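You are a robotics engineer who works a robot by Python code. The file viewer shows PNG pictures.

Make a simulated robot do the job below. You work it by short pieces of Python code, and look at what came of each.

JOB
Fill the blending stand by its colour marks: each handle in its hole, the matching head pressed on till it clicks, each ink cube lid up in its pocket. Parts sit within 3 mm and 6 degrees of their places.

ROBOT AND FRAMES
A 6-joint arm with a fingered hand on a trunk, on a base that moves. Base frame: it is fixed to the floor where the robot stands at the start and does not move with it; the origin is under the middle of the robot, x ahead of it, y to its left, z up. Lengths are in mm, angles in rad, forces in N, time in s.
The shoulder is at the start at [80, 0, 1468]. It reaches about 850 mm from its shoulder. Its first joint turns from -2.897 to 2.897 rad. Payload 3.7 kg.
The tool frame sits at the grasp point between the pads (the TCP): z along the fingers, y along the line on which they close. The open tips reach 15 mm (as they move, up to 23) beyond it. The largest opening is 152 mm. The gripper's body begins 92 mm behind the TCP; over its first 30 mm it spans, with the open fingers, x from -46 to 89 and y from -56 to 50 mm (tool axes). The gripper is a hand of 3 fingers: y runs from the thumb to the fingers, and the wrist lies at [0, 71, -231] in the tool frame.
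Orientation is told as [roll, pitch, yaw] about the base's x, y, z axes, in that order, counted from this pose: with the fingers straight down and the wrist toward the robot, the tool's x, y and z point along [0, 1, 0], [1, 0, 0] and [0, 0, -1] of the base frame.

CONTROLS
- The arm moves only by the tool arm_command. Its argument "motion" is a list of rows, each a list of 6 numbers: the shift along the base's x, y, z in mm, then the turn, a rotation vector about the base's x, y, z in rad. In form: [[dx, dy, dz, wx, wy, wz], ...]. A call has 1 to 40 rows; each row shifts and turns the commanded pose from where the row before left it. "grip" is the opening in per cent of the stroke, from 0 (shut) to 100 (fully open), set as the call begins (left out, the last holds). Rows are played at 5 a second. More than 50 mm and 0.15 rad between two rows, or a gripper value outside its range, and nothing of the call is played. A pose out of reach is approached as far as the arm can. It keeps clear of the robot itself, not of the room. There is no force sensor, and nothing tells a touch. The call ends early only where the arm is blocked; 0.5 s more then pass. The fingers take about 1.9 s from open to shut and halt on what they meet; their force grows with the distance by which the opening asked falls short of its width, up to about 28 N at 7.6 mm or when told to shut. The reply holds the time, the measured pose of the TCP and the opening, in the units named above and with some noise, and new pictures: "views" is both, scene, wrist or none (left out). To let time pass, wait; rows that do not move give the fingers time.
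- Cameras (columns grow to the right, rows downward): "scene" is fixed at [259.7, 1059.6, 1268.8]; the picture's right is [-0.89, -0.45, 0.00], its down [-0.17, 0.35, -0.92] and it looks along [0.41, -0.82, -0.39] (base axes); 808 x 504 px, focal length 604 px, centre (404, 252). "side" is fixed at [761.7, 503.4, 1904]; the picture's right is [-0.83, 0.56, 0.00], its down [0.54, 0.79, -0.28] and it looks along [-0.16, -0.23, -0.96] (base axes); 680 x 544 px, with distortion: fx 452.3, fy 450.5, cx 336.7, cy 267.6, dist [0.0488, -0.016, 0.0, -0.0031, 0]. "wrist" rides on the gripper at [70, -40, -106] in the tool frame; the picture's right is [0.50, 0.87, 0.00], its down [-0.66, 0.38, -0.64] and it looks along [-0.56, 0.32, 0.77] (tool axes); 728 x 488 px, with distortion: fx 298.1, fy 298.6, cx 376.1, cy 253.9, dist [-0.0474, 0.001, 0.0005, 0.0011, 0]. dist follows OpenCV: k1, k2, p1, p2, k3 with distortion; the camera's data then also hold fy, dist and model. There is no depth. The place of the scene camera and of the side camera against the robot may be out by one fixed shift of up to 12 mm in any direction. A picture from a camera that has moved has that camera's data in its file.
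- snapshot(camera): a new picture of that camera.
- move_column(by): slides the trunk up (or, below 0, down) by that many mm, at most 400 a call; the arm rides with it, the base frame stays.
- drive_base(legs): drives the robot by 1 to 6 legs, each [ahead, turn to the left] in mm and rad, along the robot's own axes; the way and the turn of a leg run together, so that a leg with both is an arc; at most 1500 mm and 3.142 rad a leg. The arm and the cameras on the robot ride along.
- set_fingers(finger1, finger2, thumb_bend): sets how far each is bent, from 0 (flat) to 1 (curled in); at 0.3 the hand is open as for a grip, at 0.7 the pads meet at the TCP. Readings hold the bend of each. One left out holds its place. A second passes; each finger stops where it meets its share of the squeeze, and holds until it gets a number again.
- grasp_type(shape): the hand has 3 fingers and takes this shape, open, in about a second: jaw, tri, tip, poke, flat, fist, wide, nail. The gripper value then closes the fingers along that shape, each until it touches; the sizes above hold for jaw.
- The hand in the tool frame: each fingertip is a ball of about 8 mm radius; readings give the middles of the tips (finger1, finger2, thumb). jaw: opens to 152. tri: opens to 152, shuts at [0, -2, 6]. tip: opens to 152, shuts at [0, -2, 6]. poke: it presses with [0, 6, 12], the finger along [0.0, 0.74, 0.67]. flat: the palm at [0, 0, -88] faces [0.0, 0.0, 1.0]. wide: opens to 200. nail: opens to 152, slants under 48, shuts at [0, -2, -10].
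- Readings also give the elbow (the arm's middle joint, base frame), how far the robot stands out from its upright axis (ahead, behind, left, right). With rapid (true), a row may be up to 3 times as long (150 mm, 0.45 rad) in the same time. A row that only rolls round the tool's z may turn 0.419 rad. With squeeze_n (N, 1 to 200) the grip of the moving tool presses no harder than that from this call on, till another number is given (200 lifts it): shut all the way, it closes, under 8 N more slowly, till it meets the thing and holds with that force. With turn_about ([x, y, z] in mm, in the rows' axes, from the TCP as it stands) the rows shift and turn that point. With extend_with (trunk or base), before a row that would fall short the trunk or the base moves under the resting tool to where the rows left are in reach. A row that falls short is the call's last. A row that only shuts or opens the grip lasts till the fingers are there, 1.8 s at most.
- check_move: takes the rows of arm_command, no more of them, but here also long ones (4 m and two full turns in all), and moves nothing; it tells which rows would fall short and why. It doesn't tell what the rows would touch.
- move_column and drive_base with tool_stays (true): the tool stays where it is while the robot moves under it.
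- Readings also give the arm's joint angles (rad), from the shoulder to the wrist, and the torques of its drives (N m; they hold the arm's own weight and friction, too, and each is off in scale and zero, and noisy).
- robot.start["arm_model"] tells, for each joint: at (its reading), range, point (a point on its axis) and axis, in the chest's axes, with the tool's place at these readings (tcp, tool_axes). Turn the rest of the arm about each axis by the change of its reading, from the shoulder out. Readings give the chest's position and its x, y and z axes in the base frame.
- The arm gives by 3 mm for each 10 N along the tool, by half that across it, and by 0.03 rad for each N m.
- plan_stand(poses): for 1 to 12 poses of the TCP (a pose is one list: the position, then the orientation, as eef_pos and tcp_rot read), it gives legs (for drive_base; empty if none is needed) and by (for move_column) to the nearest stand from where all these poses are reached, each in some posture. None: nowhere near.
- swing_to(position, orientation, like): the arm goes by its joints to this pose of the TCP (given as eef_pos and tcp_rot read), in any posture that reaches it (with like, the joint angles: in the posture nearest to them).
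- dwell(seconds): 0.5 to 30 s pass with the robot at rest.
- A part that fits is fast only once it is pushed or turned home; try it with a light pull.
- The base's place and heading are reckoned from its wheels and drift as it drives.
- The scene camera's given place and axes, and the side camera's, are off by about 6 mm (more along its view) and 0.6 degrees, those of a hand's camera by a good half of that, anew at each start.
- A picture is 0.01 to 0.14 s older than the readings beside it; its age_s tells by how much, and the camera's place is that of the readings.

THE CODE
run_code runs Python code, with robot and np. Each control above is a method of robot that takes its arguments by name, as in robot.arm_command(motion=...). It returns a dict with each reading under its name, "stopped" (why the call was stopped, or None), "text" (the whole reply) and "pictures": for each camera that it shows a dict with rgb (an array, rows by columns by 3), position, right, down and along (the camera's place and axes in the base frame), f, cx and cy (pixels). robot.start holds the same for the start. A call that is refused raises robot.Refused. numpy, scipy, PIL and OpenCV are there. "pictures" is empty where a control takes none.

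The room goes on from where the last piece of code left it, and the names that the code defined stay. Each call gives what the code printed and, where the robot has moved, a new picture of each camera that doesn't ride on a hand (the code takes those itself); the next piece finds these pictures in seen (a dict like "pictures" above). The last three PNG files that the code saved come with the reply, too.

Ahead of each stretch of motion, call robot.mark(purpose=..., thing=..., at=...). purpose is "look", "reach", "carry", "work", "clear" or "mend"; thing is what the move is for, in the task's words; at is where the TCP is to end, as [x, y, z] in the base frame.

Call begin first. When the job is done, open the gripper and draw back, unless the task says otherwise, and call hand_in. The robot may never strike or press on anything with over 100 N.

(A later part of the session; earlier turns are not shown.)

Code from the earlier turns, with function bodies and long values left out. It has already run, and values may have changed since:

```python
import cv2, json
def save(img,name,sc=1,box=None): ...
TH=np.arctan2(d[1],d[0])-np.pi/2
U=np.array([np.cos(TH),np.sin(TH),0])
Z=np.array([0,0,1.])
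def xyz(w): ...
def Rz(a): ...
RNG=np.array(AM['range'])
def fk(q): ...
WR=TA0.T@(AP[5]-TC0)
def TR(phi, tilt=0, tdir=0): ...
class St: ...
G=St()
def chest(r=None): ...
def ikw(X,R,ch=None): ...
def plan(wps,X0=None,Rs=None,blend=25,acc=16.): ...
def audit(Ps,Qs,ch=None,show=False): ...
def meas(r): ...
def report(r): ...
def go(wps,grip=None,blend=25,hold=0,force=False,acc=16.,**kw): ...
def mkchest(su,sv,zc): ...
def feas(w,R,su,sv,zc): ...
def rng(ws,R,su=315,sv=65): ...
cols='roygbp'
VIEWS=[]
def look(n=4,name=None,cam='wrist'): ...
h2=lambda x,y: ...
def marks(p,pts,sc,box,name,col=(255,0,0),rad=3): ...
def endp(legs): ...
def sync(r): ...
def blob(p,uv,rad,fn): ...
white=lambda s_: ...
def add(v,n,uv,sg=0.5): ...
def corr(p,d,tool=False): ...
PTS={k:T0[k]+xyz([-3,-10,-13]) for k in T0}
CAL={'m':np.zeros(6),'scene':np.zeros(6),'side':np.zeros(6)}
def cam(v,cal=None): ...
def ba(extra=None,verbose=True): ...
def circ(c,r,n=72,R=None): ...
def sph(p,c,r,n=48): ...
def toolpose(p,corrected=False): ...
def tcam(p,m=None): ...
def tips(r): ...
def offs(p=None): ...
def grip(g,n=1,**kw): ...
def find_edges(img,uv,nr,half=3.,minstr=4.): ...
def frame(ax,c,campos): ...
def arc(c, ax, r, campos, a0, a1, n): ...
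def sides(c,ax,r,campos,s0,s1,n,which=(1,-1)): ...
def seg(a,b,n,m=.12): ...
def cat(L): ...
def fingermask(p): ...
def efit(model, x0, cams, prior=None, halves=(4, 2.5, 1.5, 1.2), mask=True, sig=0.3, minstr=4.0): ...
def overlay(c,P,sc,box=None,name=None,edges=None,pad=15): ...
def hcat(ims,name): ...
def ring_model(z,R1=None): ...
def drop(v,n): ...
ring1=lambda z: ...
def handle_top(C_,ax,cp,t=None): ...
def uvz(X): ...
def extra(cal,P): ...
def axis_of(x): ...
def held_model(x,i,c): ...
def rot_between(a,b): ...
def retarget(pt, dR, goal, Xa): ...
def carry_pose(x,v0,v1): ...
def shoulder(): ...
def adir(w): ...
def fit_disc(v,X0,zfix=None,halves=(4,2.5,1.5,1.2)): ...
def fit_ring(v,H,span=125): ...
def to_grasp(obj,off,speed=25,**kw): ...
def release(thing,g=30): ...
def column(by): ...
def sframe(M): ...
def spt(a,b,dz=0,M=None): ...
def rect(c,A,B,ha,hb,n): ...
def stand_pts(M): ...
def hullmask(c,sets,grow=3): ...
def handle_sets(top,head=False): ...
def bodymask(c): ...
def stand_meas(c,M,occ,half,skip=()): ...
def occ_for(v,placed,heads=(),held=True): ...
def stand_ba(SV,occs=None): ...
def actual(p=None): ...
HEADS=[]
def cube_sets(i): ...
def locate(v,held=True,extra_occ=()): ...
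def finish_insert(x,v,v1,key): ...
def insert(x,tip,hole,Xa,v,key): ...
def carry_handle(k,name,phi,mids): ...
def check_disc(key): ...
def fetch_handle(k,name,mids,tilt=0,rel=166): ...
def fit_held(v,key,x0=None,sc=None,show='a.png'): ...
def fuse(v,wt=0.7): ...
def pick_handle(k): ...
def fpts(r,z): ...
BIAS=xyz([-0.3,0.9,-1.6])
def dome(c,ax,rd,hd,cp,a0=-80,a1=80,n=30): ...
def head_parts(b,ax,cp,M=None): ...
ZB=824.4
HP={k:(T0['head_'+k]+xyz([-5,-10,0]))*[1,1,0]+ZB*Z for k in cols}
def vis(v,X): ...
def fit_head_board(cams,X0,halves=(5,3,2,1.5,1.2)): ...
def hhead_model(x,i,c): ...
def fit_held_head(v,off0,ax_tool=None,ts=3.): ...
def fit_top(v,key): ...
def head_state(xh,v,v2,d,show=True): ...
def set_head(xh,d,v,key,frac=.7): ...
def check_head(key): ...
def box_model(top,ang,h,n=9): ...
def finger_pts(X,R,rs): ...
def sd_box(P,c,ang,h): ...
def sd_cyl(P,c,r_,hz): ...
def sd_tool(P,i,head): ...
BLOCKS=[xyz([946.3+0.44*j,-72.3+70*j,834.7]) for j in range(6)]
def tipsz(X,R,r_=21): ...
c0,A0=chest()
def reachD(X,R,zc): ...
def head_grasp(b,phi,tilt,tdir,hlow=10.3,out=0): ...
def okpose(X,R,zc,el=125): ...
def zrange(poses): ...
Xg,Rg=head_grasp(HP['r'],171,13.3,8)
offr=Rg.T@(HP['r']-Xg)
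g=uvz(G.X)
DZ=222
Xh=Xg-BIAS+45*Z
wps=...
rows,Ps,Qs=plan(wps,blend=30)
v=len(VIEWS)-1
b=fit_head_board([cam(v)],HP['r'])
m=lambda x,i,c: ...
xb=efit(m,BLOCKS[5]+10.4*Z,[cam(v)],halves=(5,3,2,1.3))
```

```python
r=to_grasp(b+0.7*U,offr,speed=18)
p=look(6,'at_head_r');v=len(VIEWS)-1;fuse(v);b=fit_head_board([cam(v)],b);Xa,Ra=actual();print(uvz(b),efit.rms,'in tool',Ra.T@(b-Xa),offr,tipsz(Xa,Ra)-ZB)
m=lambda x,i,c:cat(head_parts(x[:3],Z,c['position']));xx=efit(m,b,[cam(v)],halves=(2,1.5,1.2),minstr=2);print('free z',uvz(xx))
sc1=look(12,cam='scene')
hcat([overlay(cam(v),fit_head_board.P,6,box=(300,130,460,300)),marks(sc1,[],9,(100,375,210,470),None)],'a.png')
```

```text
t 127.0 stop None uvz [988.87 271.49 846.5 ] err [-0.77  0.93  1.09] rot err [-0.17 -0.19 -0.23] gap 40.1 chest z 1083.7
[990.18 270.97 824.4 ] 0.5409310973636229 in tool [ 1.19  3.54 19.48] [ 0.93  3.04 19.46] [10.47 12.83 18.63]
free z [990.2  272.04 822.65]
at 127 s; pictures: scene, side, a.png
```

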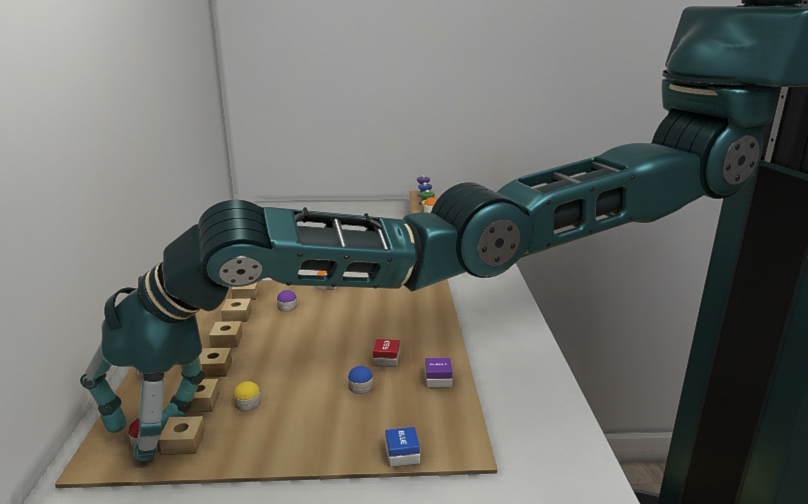

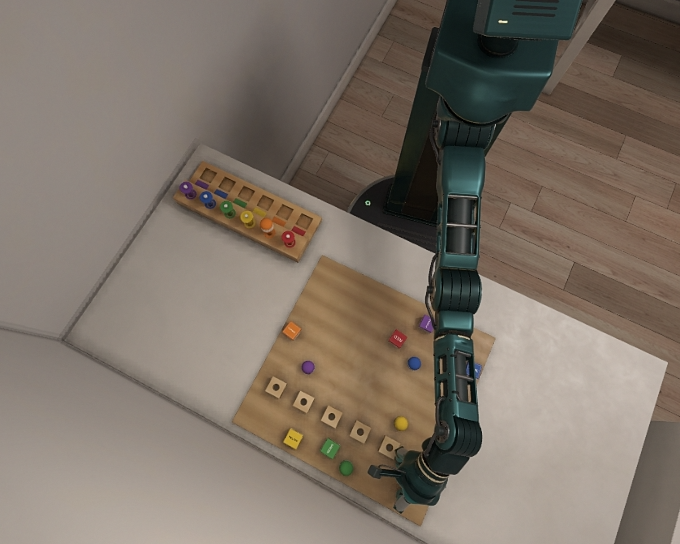

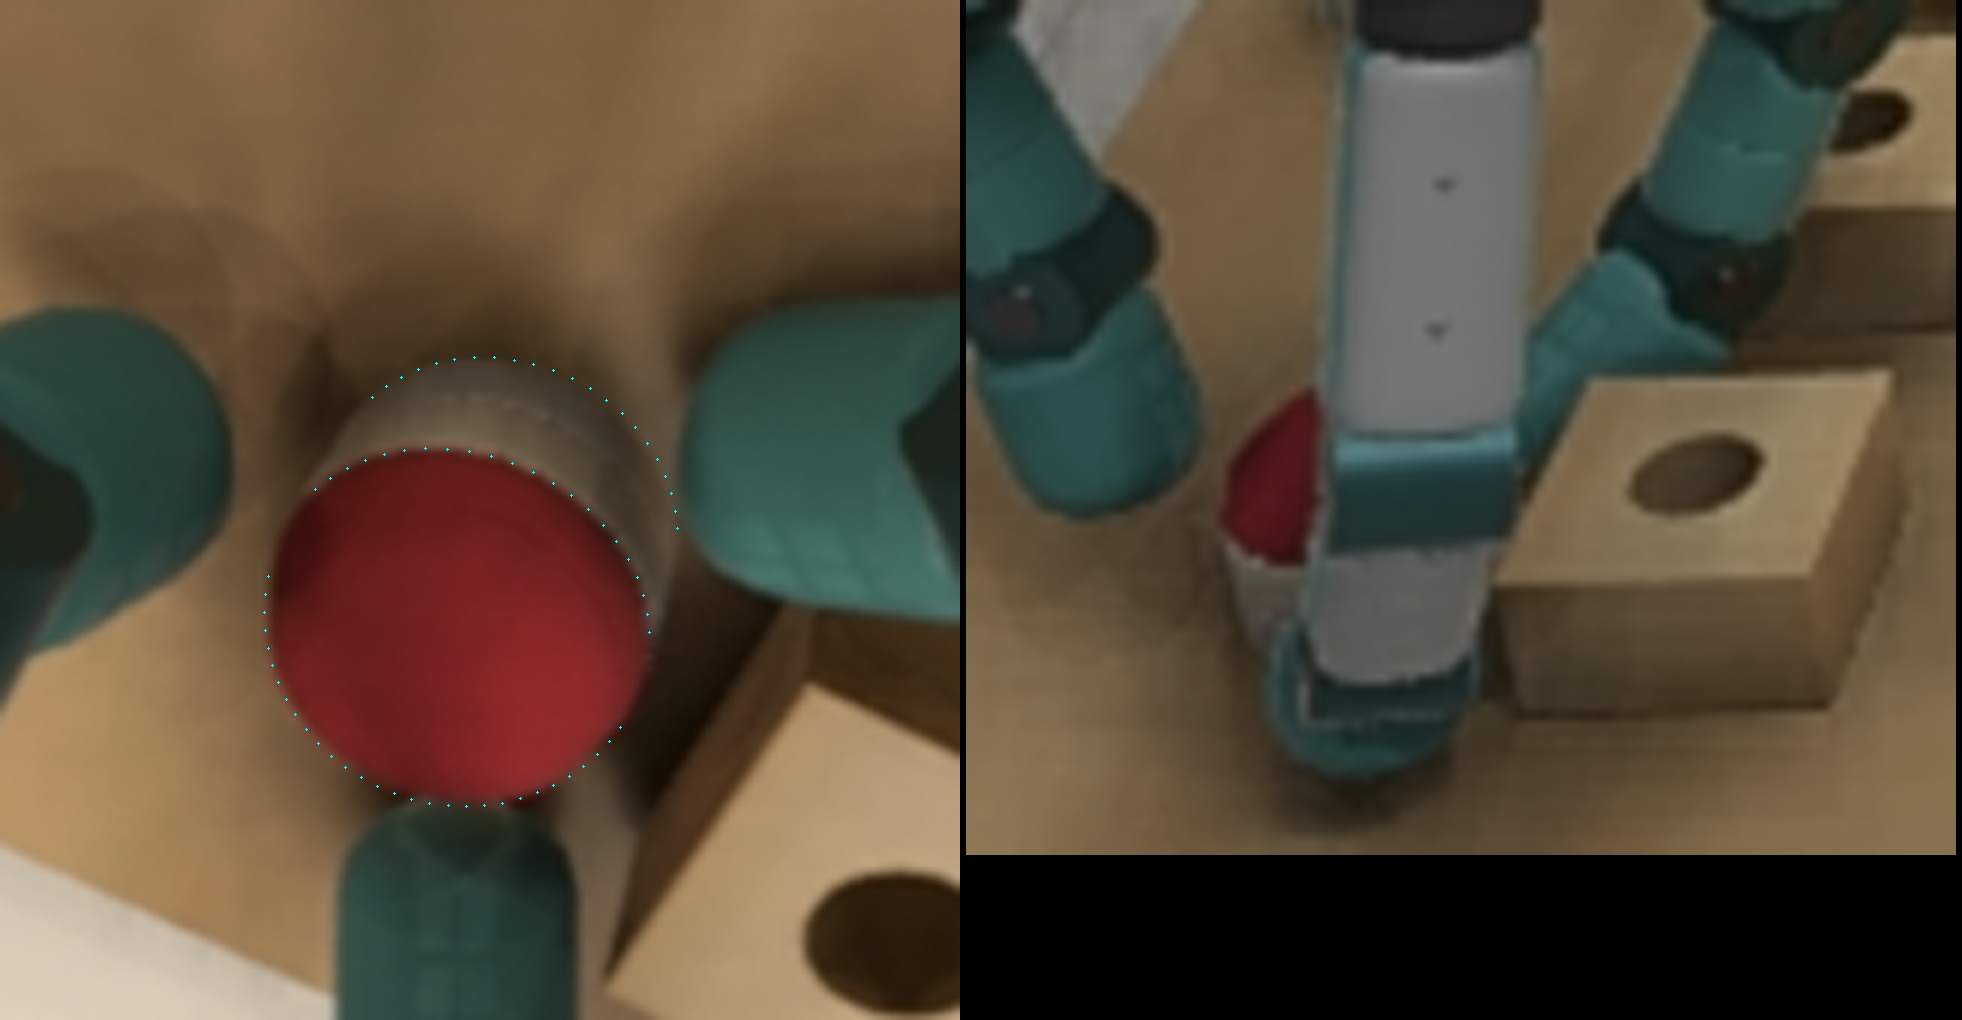

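```python
r=go([(G.X+[0,0,-1.7],None,5)],blend=0)
r=grip(0,squeeze_n=20)
p=look(6,'grip_head_r');v=len(VIEWS)-1;fuse(v);Xa,Ra=actual();axr=Rg.T@Z
xh=fit_held_head(v,offr,axr,ts=6.)
sc1=look(12,cam='scene')
hcat([overlay(cam(v),hhead_model(xh,0,cam(v))[0],6,box=(300,130,460,300)),marks(sc1,[],8,(100,375,210,470),None)],'a.png')
```

```text
t 127.4 stop None uvz [989.39 270.98 846.4 ] err [-0.25  0.41  2.69] rot err [-0.22 -0.21 -0.24] gap 40.1 chest z 1083.7
t 128.6 stop None uvz [988.61 270.61 843.9 ] err [-1.03  0.04  0.19] rot err [-0.17 -0.19 -0.23] gap 27.2 chest z 1083.6
[[18.2, 9.8, 4.5], [-16.7, 10.0, 6.1], [-0.1, -20.8, 5.5]] [0.64, 0.64, 0.63]
head [989.96 272.81 822.97] tilt% [ 0.08 -0.66] rms 0.1 n 44 sd [0.12 0.2  0.19 1.06 0.54] tool [-0.49  3.85 19.13]
at 129 s; pictures: scene, side, a.png
```

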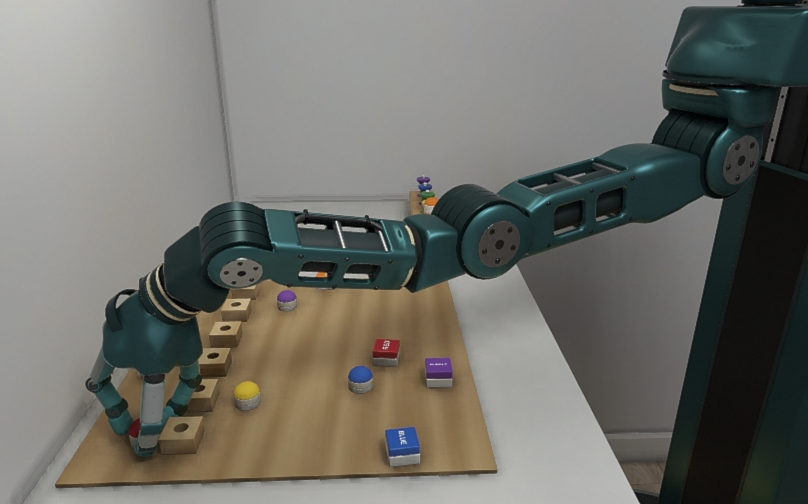

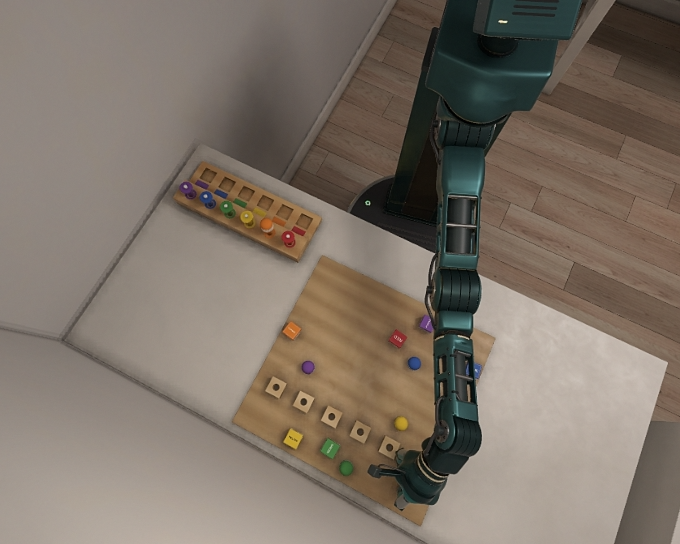

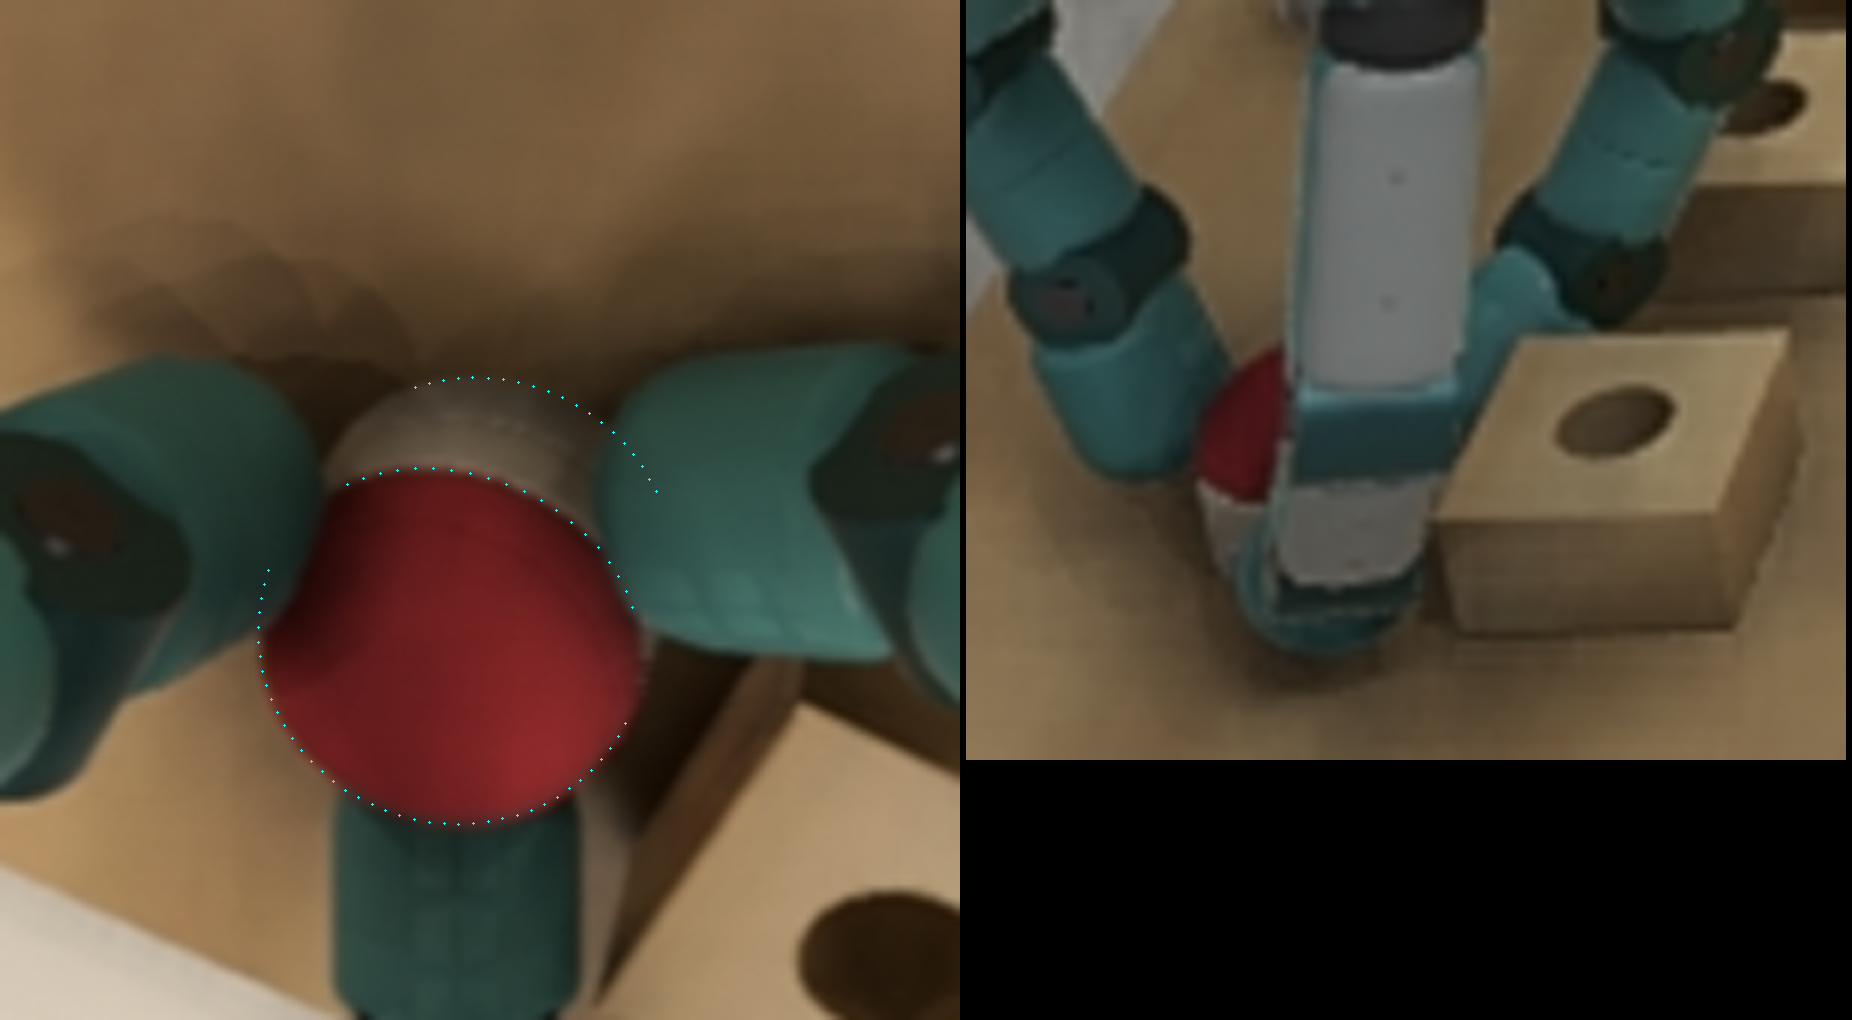

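```python
offh=Ra.T@(xh[:3]-Xa)
def yawed(R,deg): return Rz(np.radians(deg))@R
Rp=yawed(Rg,122-171);Xp=spt(15,13,39.5+22)-Rp@offh-BIAS
robot.mark(purpose='carry',thing='red head',at=(spt(0,0,39.5)-Rp@offh).tolist())
r=column(215)
wps=[(xyz([840,60,1010]),yawed(Rg,-20)),(xyz([690,-150,955]),yawed(Rg,-44)),(Xp,Rp)]
r=go(wps,blend=40,hold=1);print(r['fingertips'])
p=look(6,'hov_top_r');v=len(VIEWS)-1;locate(v)
xh=fit_held_head(v,offh,axr,ts=4.);d=fit_top(v,'hole_r');print('head-disc',uvz(xh[:3]-d))
sc1=look(12,cam='scene');cs=corr(sc1,CAL['scene'])
hcat([overlay(cam(v),np.vstack([hhead_model(xh,0,cam(v))[0],fit_top.P]),7),overlay(cs,np.vstack([cat(head_parts(xh[:3],axis_of(xh),cs['position']))[0],circ(d,15,30)]),16,pad=8)],'a.png')
```

```text
t 132.2 stop None uvz [ 989.93  272.17 1056.8 ] err [ 0.29  1.6  -1.91] rot err [-0.17 -0.19 -0.23] gap 27.2 chest z 1296.0
t 136.0 stop None uvz [ 644.69 -192.22  939.8 ] err [-0.77  0.37 -0.46] rot err [-0.29  0.28  0.02] gap 27.6 chest z 1296.0
[[18.2, 9.8, 4.5], [-16.2, 10.1, 5.3], [-0.1, -20.8, 5.5]]
locate 57 [-0.1   0.27 -0.52  0.33 -0.34 -0.44] n 118 rms 0.13 cmd err [-0.3  -0.19 -1.58]
head [ 647.21 -192.39  918.88] tilt% [-1.36 -1.48] rms 0.19 n 44 sd [0.2  0.15 0.24 1.   0.66] tool [-0.73  3.6  19.57]
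disc-hole [ 0.41  0.3  39.5 ] rms 0.38 70
head-disc [15.04 11.23 21.65]
at 136 s; pictures: scene, side, a.png
```

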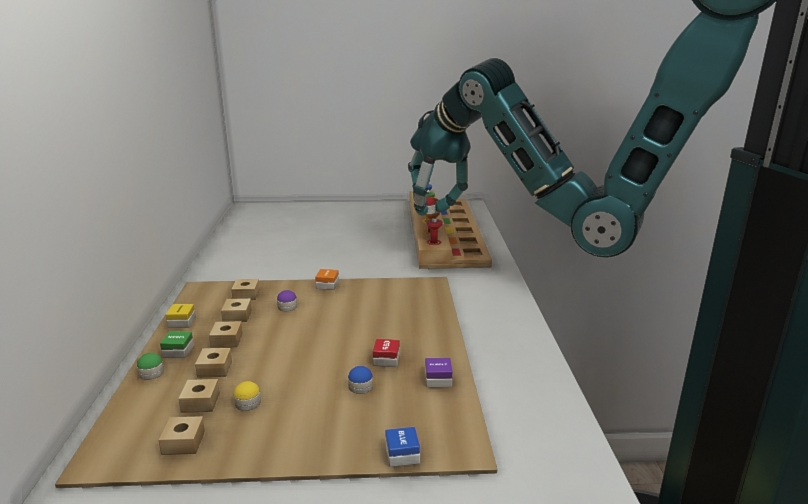

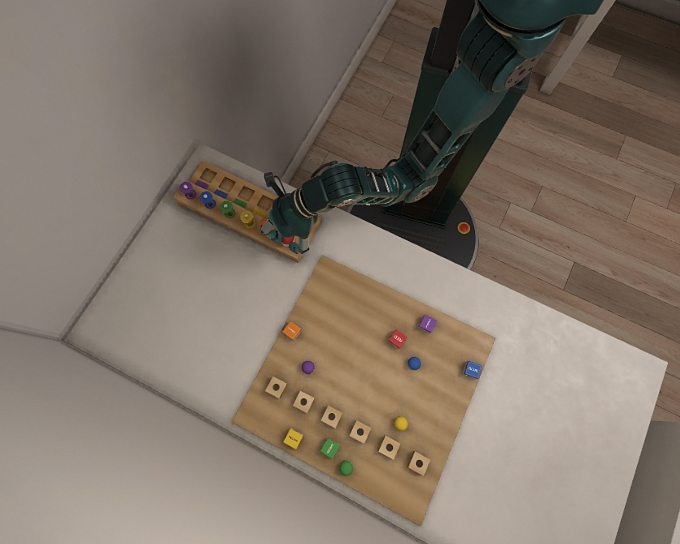

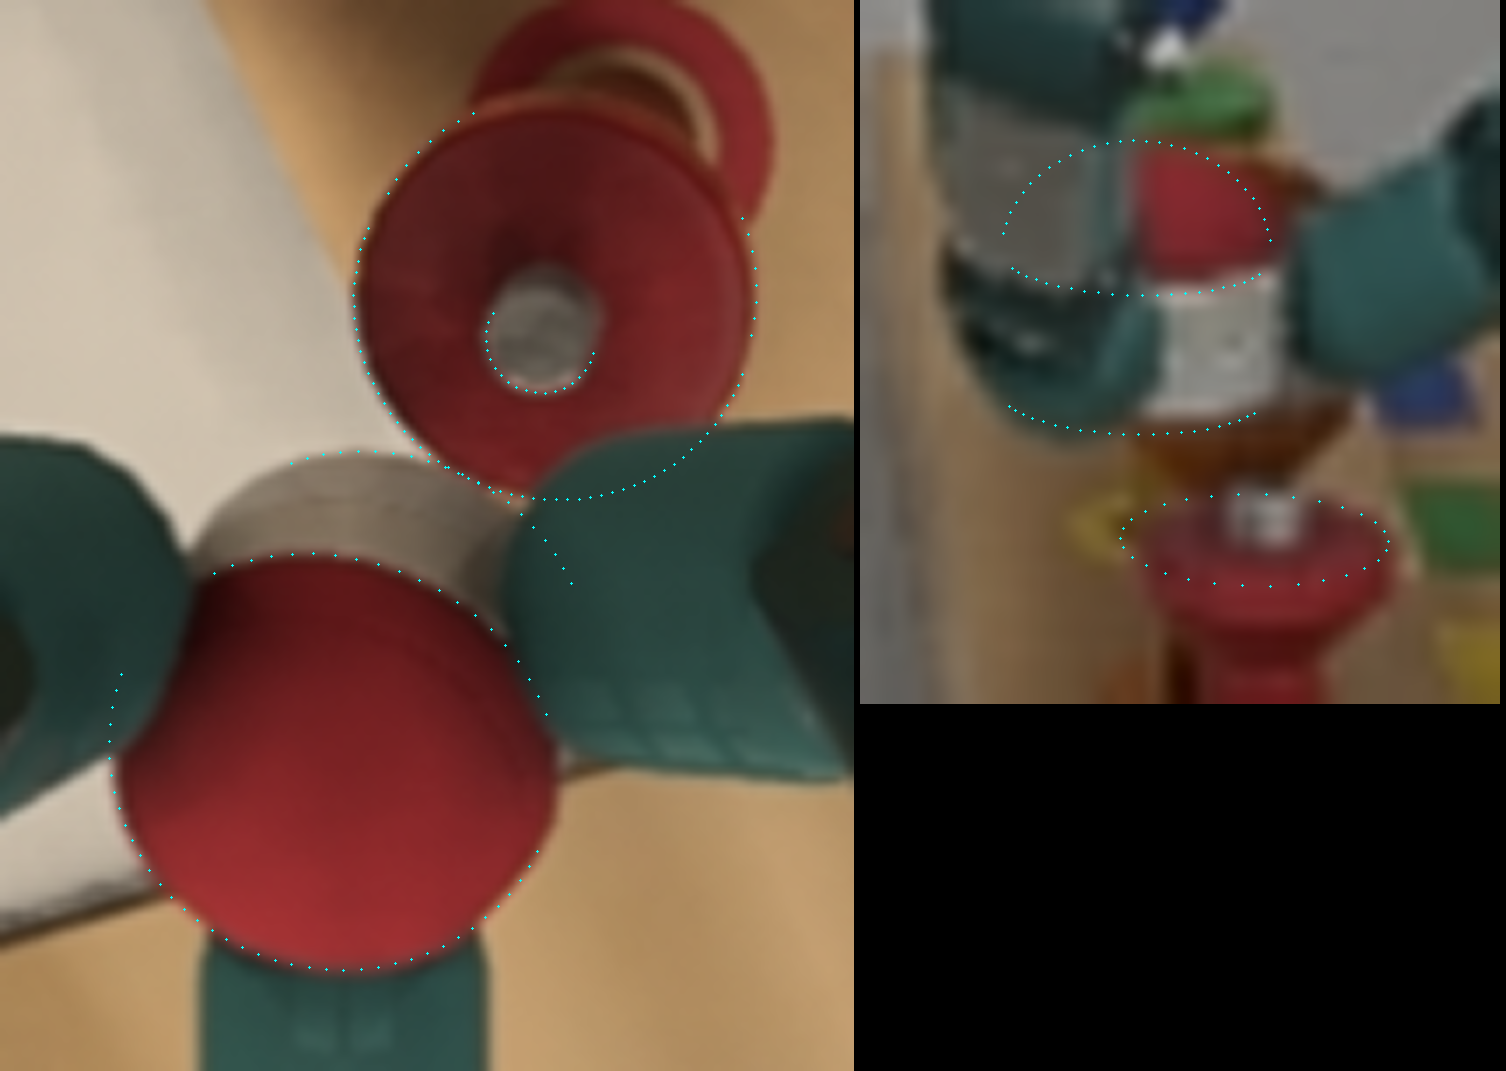

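```python
def press_head(xh,d,v,key,name,over=8.5):
    e,v1=set_head(xh,d,v,key);im0=head_state(xh,v,v1,d);tq0=np.array(G.last['joint torques'])
    if not(np.hypot(e[0],e[1])<2 and e[2]<-5.5): save(im0,'a.png');print('NOT PRESSED');return
    robot.mark(purpose='work',thing=name+' head',at=(G.X+[0,0,e[2]]).tolist())
    r=go([(G.X+[e[0]*.9,e[1]*.9,-1.5],None,5),(G.X+[e[0]*.9,e[1]*.9,e[2]-over],None,4)],blend=0,hold=2);print('torque',np.array(r['joint torques'])-tq0)
    look(4,'press_'+key);v2=len(VIEWS)-1;locate(v2);im1=head_state(xh,v,v2,d)
    r=go([(G.X+[0,0,over+5],None,6)],blend=0,hold=1)
    look(4,'pull_'+key);v3=len(VIEWS)-1;locate(v3);im2=head_state(xh,v,v3,d)
    hcat([cv2.resize(i,None,fx=.7,fy=.7,interpolation=cv2.INTER_AREA) for i in(im0,im1,im2)],'a.png')
press_head(xh,d,v,'r','red')
```

```text
t 137.3 stop None uvz [ 629.94 -203.84  925.8 ] err [-0.67 -0.23 -0.83] rot err [ 0.08 -0.2  -0.03] gap 27.6 chest z 1296.0
locate 58 [-1.33  0.14 -0.43  0.35 -0.54  0.4 ] n 149 rms 0.12 cmd err [ 0.22 -0.75 -2.05]
left [-0.71  0.5  -7.55]
base-disc (if no slip) [ 0.71 -0.5   7.55] slip up,right [-0.22 -0.11] rms 0.27
t 139.2 stop None uvz [ 629.05 -202.77  914.4 ] err [-0.93  0.39  3.82] rot err [-0.02 -0.47 -0.01] gap 28.1 chest z 1297.7
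torque [ 0.43 -5.59 -0.01 -3.71  0.34 -1.29 -0.09]
locate 59 [-0.04 -0.18  0.26  0.12  0.28 -1.29] n 143 rms 0.12 cmd err [-0.11 -0.48  4.28]
base-disc (if no slip) [-0.11  0.1  -2.15] slip up,right [ 0.69 -0.14] rms 0.15
t 140.5 stop None uvz [ 629.05 -202.55  923.4 ] err [-0.92  0.61 -0.68] rot err [ 0.03 -0.17 -0.04] gap 27.4 chest z 1296.2
locate 60 [-0.39 -0.71 -0.67  0.41 -0.53 -0.19] n 148 rms 0.12 cmd err [ 0.12 -0.4  -1.29]
base-disc (if no slip) [-0.04  0.28  5.76] slip up,right [-0.23 -0.16] rms 0.18
at 140 s; pictures: scene, side, a.png
```

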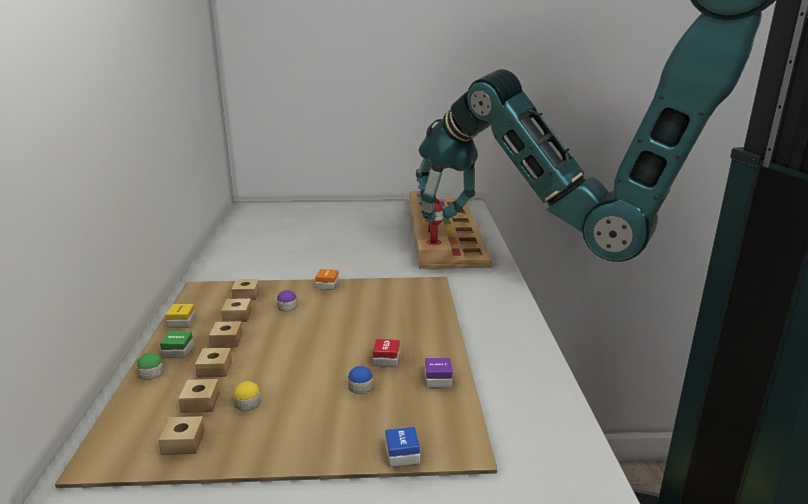

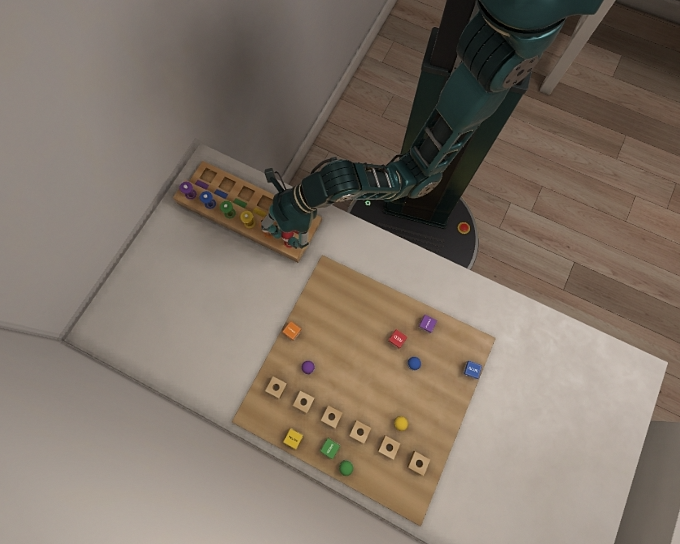

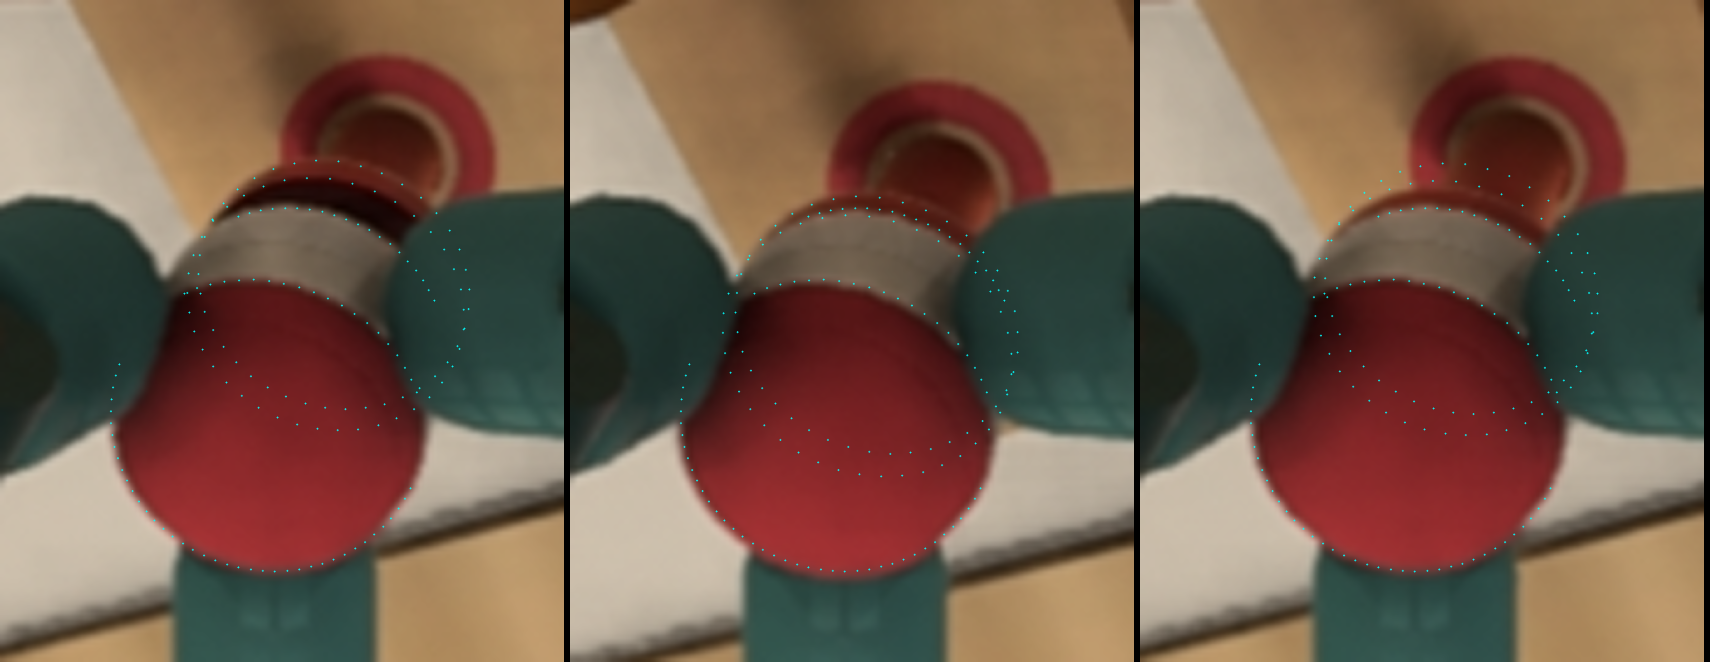

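```python
r=go([(G.X+[0,0,-6.],None,5)],blend=0)
release('red head',28);HEADS.append(0);im=check_head('r');save(im,'a.png')
CUB={k:PTS['cube_'+k]*[1,1,0]+(ZB+12)*Z for k in cols};CANG={k:0. for k in cols}
def clr_board(X,R,r_,skip=(),heads=''):
    P,rad=finger_pts(X,R,[r_]*3);d=[]
    for B in BLOCKS: d.append((sd_box(P,B,-.4,np.array([18,18,10.4]))-rad).min())
    for k in CUB:
        if k not in skip: d.append((sd_box(P,CUB[k],CANG[k],np.array([16.3,16.3,12]))-rad).min())
    for k in heads: d.append((sd_cyl(P,HP[k]+12*Z,15,12)-rad).min())
    return round(min(d),1)
for k in 'ybp':
    out=[]
    for phi in range(100,190,10):
        X,R=head_grasp(HP[k],phi,0,0,11.3);out.append((phi,clr_board(X,R,29),zrange([(X,R),(X+50*Z,R)])))
    print(k,out)
```

```text
t 141.4 stop None uvz [ 629.33 -202.47  917.1 ] err [-0.65  0.69 -0.98] rot err [ 0.08 -0.07 -0.04] gap 27.8 chest z 1296.2
t 142.8 stop None uvz [ 629.33 -202.47  917.2 ] err [-0.65  0.69 -0.88] rot err [ 0.03 -0.17 -0.04] gap 42.3 chest z 1296.2
[[24.6, 15.5, 6.1], [-24.3, 14.6, 6.1], [0.1, -28.8, 6.1]] [0.59, 0.59, 0.59]
locate 61 [-0.21 -0.2   0.39  0.23 -0.25 -0.43] n 140 rms 0.15 cmd err [-0.01 -0.5  -1.12]
head base - hole [ 0.68 -0.01 38.16] rms 0.18
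y [(100, np.float64(3.3), None), (110, np.float64(9.3), (1070, 1120)), (120, np.float64(10.6), (1000, 1200)), (130, np.float64(5.2), (1000, 1240)), (140, np.float64(-1.2), (1060, 1280)), (150, np.float64(-5.4), (1090, 1300)), (160, np.float64(-7.3), (1110, 1320)), (170, np.float64(-8.7), (1120, 1340)), (180, np.float64(-9.3), (1130, 1350))]
b [(100, np.float64(13.2), (1340, 1430)), (110, np.float64(19.4), (1310, 1450)), (120, np.float64(25.3), (1270, 1460)), (130, np.float64(23.3), (1240, 1470)), (140, np.float64(15.9), (1240, 1470)), (150, np.float64(9.1), (1250, 1470)), (160, np.float64(3.2), (1250, 1470)), (170, np.float64(-1.4), (1260, 1470)), (180, np.float64(-4.9), (1260, 1470))]
p [(100, np.float64(11.5), (1090, 1310)), (110, np.float64(16.6), (1120, 1330)), (120, np.float64(22.2), (1140, 1350)), (130, np.float64(16.2), (1150, 1370)), (140, np.float64(11.2), (1160, 1380)), (150, np.float64(7.6), (1170, 1390)), (160, np.float64(7.8), (1200, 1400)), (170, np.float64(10.9), None), (180, np.float64(5.4), (1340, 1400))]
at 143 s; pictures: scene, side, a.png
```

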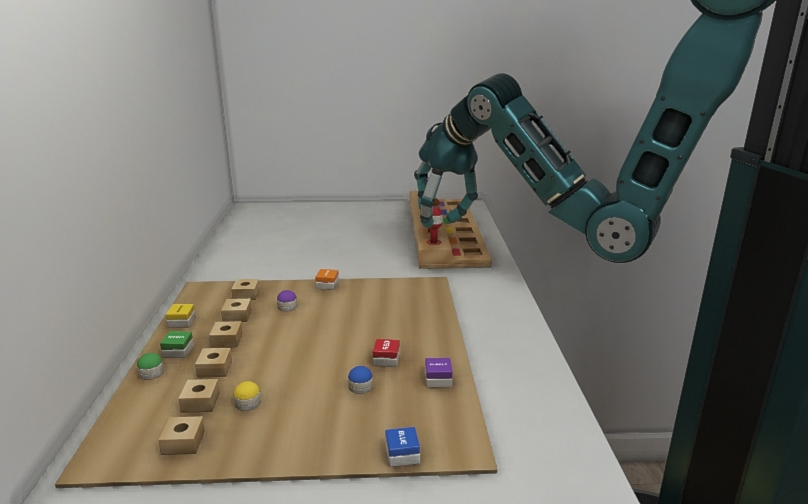

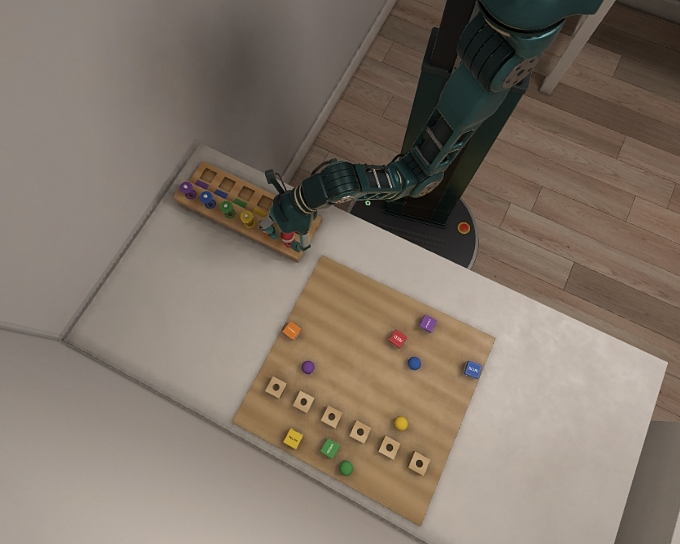

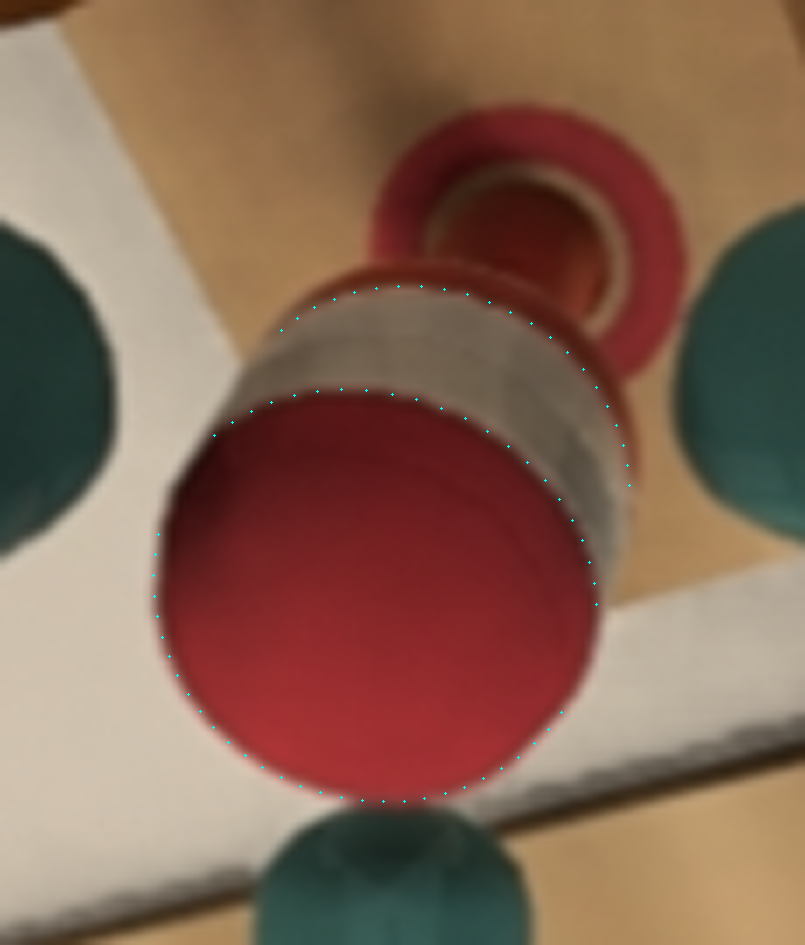

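```python
for phi in(90,95,100,105):
    R=TR(phi);X=spt(0,-112,39.5+17.3);P,rad=finger_pts(X-3*Z,R,[29]*3)
    print(phi,zrange([(X-8*Z,R),(X+25*Z+20*U,R)]),round((sd_tool(P,1,True)-rad).min(),1),round((sd_tool(P,3,False)-rad).min(),1))
def pick_head(k,off,sq=20,close=True):
    look(6,'hov_head_'+k);v=len(VIEWS)-1;fuse(v);b=fit_head_board([cam(v)],HP[k]);print(uvz(b),efit.rms,uvz(HP[k]));im0=overlay(cam(v),fit_head_board.P,4,box=(300,110,470,300))
    if np.linalg.norm(b-HP[k])>3.5: save(im0,'a.png');print('far off');return None
    to_grasp(b,off,speed=22)
    look(6,'at_head_'+k);v=len(VIEWS)-1;fuse(v);m=lambda x,i,c:cat(head_parts(x[:3],Z,c['position']));xx=efit(m,b,[cam(v)],halves=(4,2,1.5,1.2),minstr=2)
    Xa,Ra=actual();o_=Ra.T@(xx-Xa);print('in tool',o_,efit.rms);im1=overlay(cam(v),m(xx,0,cam(v))[0],4,box=(300,110,470,300))
    if np.linalg.norm(o_-off)>2.6 or not close: hcat([im0,im1],'a.png');print('not closed');return None
    r=grip(0,squeeze_n=sq)
    look(4,'grip_head_'+k);v=len(VIEWS)-1;fuse(v);xh=fit_held_head(v,(o_+off)/2,Ra.T@Z,ts=6.);Xa,Ra=actual()
    hcat([im0,im1,overlay(cam(v),hhead_model(xh,0,cam(v))[0],4,box=(300,110,470,300))],'a.png')
    return Ra.T@(xh[:3]-Xa) if 22<r['finger_gap']<32 else None
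Xg,Rg=head_grasp(HP['y'],131,1,15,11.0);offy=Rg.T@(HP['y']-Xg);print(clr_board(Xg,Rg,28.5),zrange([(Xg,Rg)]),offy)
robot.mark(purpose='reach',thing='yellow head',at=Xg.tolist())
g=uvz(G.X);DZ=60
wps=[(xyz([g[0],g[1],g[2]+42]),None,30),(xyz([740,-60,965]),TR(125,6,-20)),(Xg-BIAS+(42+DZ)*Z,Rg)]
r=go(wps,blend=30)
r=column(-DZ)
offh=pick_head('y',offy);print(offh)
```

```text
90 (1200, 1470) 20.2 5.5
95 (1200, 1470) 17.4 5.7
100 (1200, 1470) 14.7 6.3
105 (1210, 1470) 11.9 7.2
4.9 (1030, 1260) [ 0.18  0.09 17.27]
t 146.3 stop None uvz [892.69 211.28 944.  ] err [ 0.1   0.84 -1.36] rot err [-0.   -0.39 -0.16] gap 43.3 chest z 1296.2
t 147.6 stop None uvz [893.44 209.95 885.8 ] err [ 0.85 -0.49  0.44] rot err [-0.1   0.01 -0.1 ] gap 43.3 chest z 1237.9
[892.86 211.89 824.4 ] 0.4473648833345732 [892.4  211.36 824.5 ]
t 148.7 stop None uvz [893.01 212.47 842.3 ] err [ 0.14  1.19 -0.72] rot err [-0.19  0.11 -0.1 ] gap 43.3 chest z 1237.9
in tool [-0.55  0.15 17.85] 0.36334214805004494
t 150.0 stop None uvz [892.78 212.48 841.9 ] err [-0.08  1.2  -1.12] rot err [-0.19  0.11 -0.1 ] gap 26.6 chest z 1237.9
[[15.6, 8.5, 5.6], [-17.0, 10.5, 4.8], [0.0, -21.4, 5.8]] [0.65, 0.64, 0.62]
head [894.07 213.26 825.14] tilt% [ 4.73 -2.56] rms 0.28 n 58 sd [0.18 0.13 0.18 1.15 0.7 ] tool [-1.76  0.19 16.35]
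[-1.76  0.19 16.35]
at 150 s; pictures: scene, side
```

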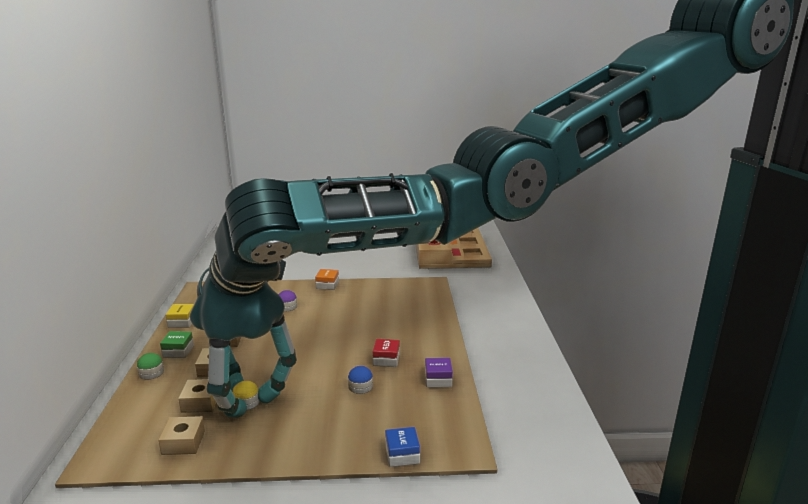

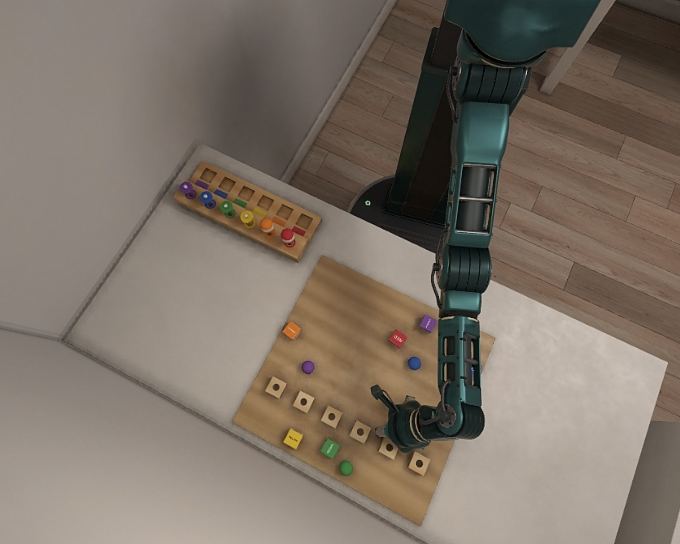

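```python
def hcat(ims,name):
    H=max(i.shape[0] for i in ims);im=np.hstack([np.pad(i,((0,H-i.shape[0]),(0,6),(0,0))) for i in ims])
    if im.shape[1]>1800: im=cv2.resize(im,None,fx=1800/im.shape[1],fy=1800/im.shape[1],interpolation=cv2.INTER_AREA)
    save(im,name)
def carry_head(k,name,offh,Rg,phi0,phi,mids,lift=True):
    i=cols.index(k);Rp=yawed(Rg,phi-phi0);Xp=spt(20,-56*i+2,39.5+22)-Rp@offh-BIAS;g=uvz(G.X)
    robot.mark(purpose='carry',thing=name+' head',at=(spt(0,-56*i,39.5)-Rp@offh).tolist())
    wps=([(xyz([g[0],g[1],g[2]+40]),None,28)] if lift else [])+[(xyz(w),yawed(Rg,ph-phi0)) for w,ph in mids]+[(Xp,Rp)]
    go(wps,blend=30,hold=1)
    look(6,'hov_top_'+k);v=len(VIEWS)-1;locate(v)
    xh=fit_held_head(v,offh,Rg.T@Z,ts=4.);d=fit_top(v,'hole_'+k);print('head-disc',uvz(xh[:3]-d))
    cs=corr(look(12,cam='scene'),CAL['scene'])
    hcat([overlay(cam(v),np.vstack([hhead_model(xh,0,cam(v))[0],fit_top.P]),7),overlay(cs,np.vstack([cat(head_parts(xh[:3],axis_of(xh),cs['position']))[0],circ(d,15,30)]),16,pad=8)],'a.png')
    return xh,d,v
xh,d,v=carry_head('y','yellow',offh*[1,1,0]+[0,0,17],Rg,131,100,[([860,130,915],128),([790,-130,940],115),([710,-300,945],103)])
```

```text
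t 154.3 stop None uvz [ 647.49 -316.67  936.6 ] err [-1.11 -1.19 -1.2 ] rot err [-0.1   0.19  0.02] gap 26.2 chest z 1237.9
locate 65 [ 0.39 -0.04  0.97 -0.01 -0.09  1.27] n 229 rms 0.12 cmd err [-0.35 -1.14 -1.13]
head [ 651.2  -316.6   919.98] tilt% [-2.56 -2.29] rms 0.15 n 57 sd [0.12 0.12 0.17 0.58 0.74] tool [-2.65 -0.37 16.73]
disc-hole [-0.15 -0.08 39.5 ] rms 0.21 68
head-disc [21.07 -0.61 22.76]
at 154 s; pictures: scene, side, a.png
```

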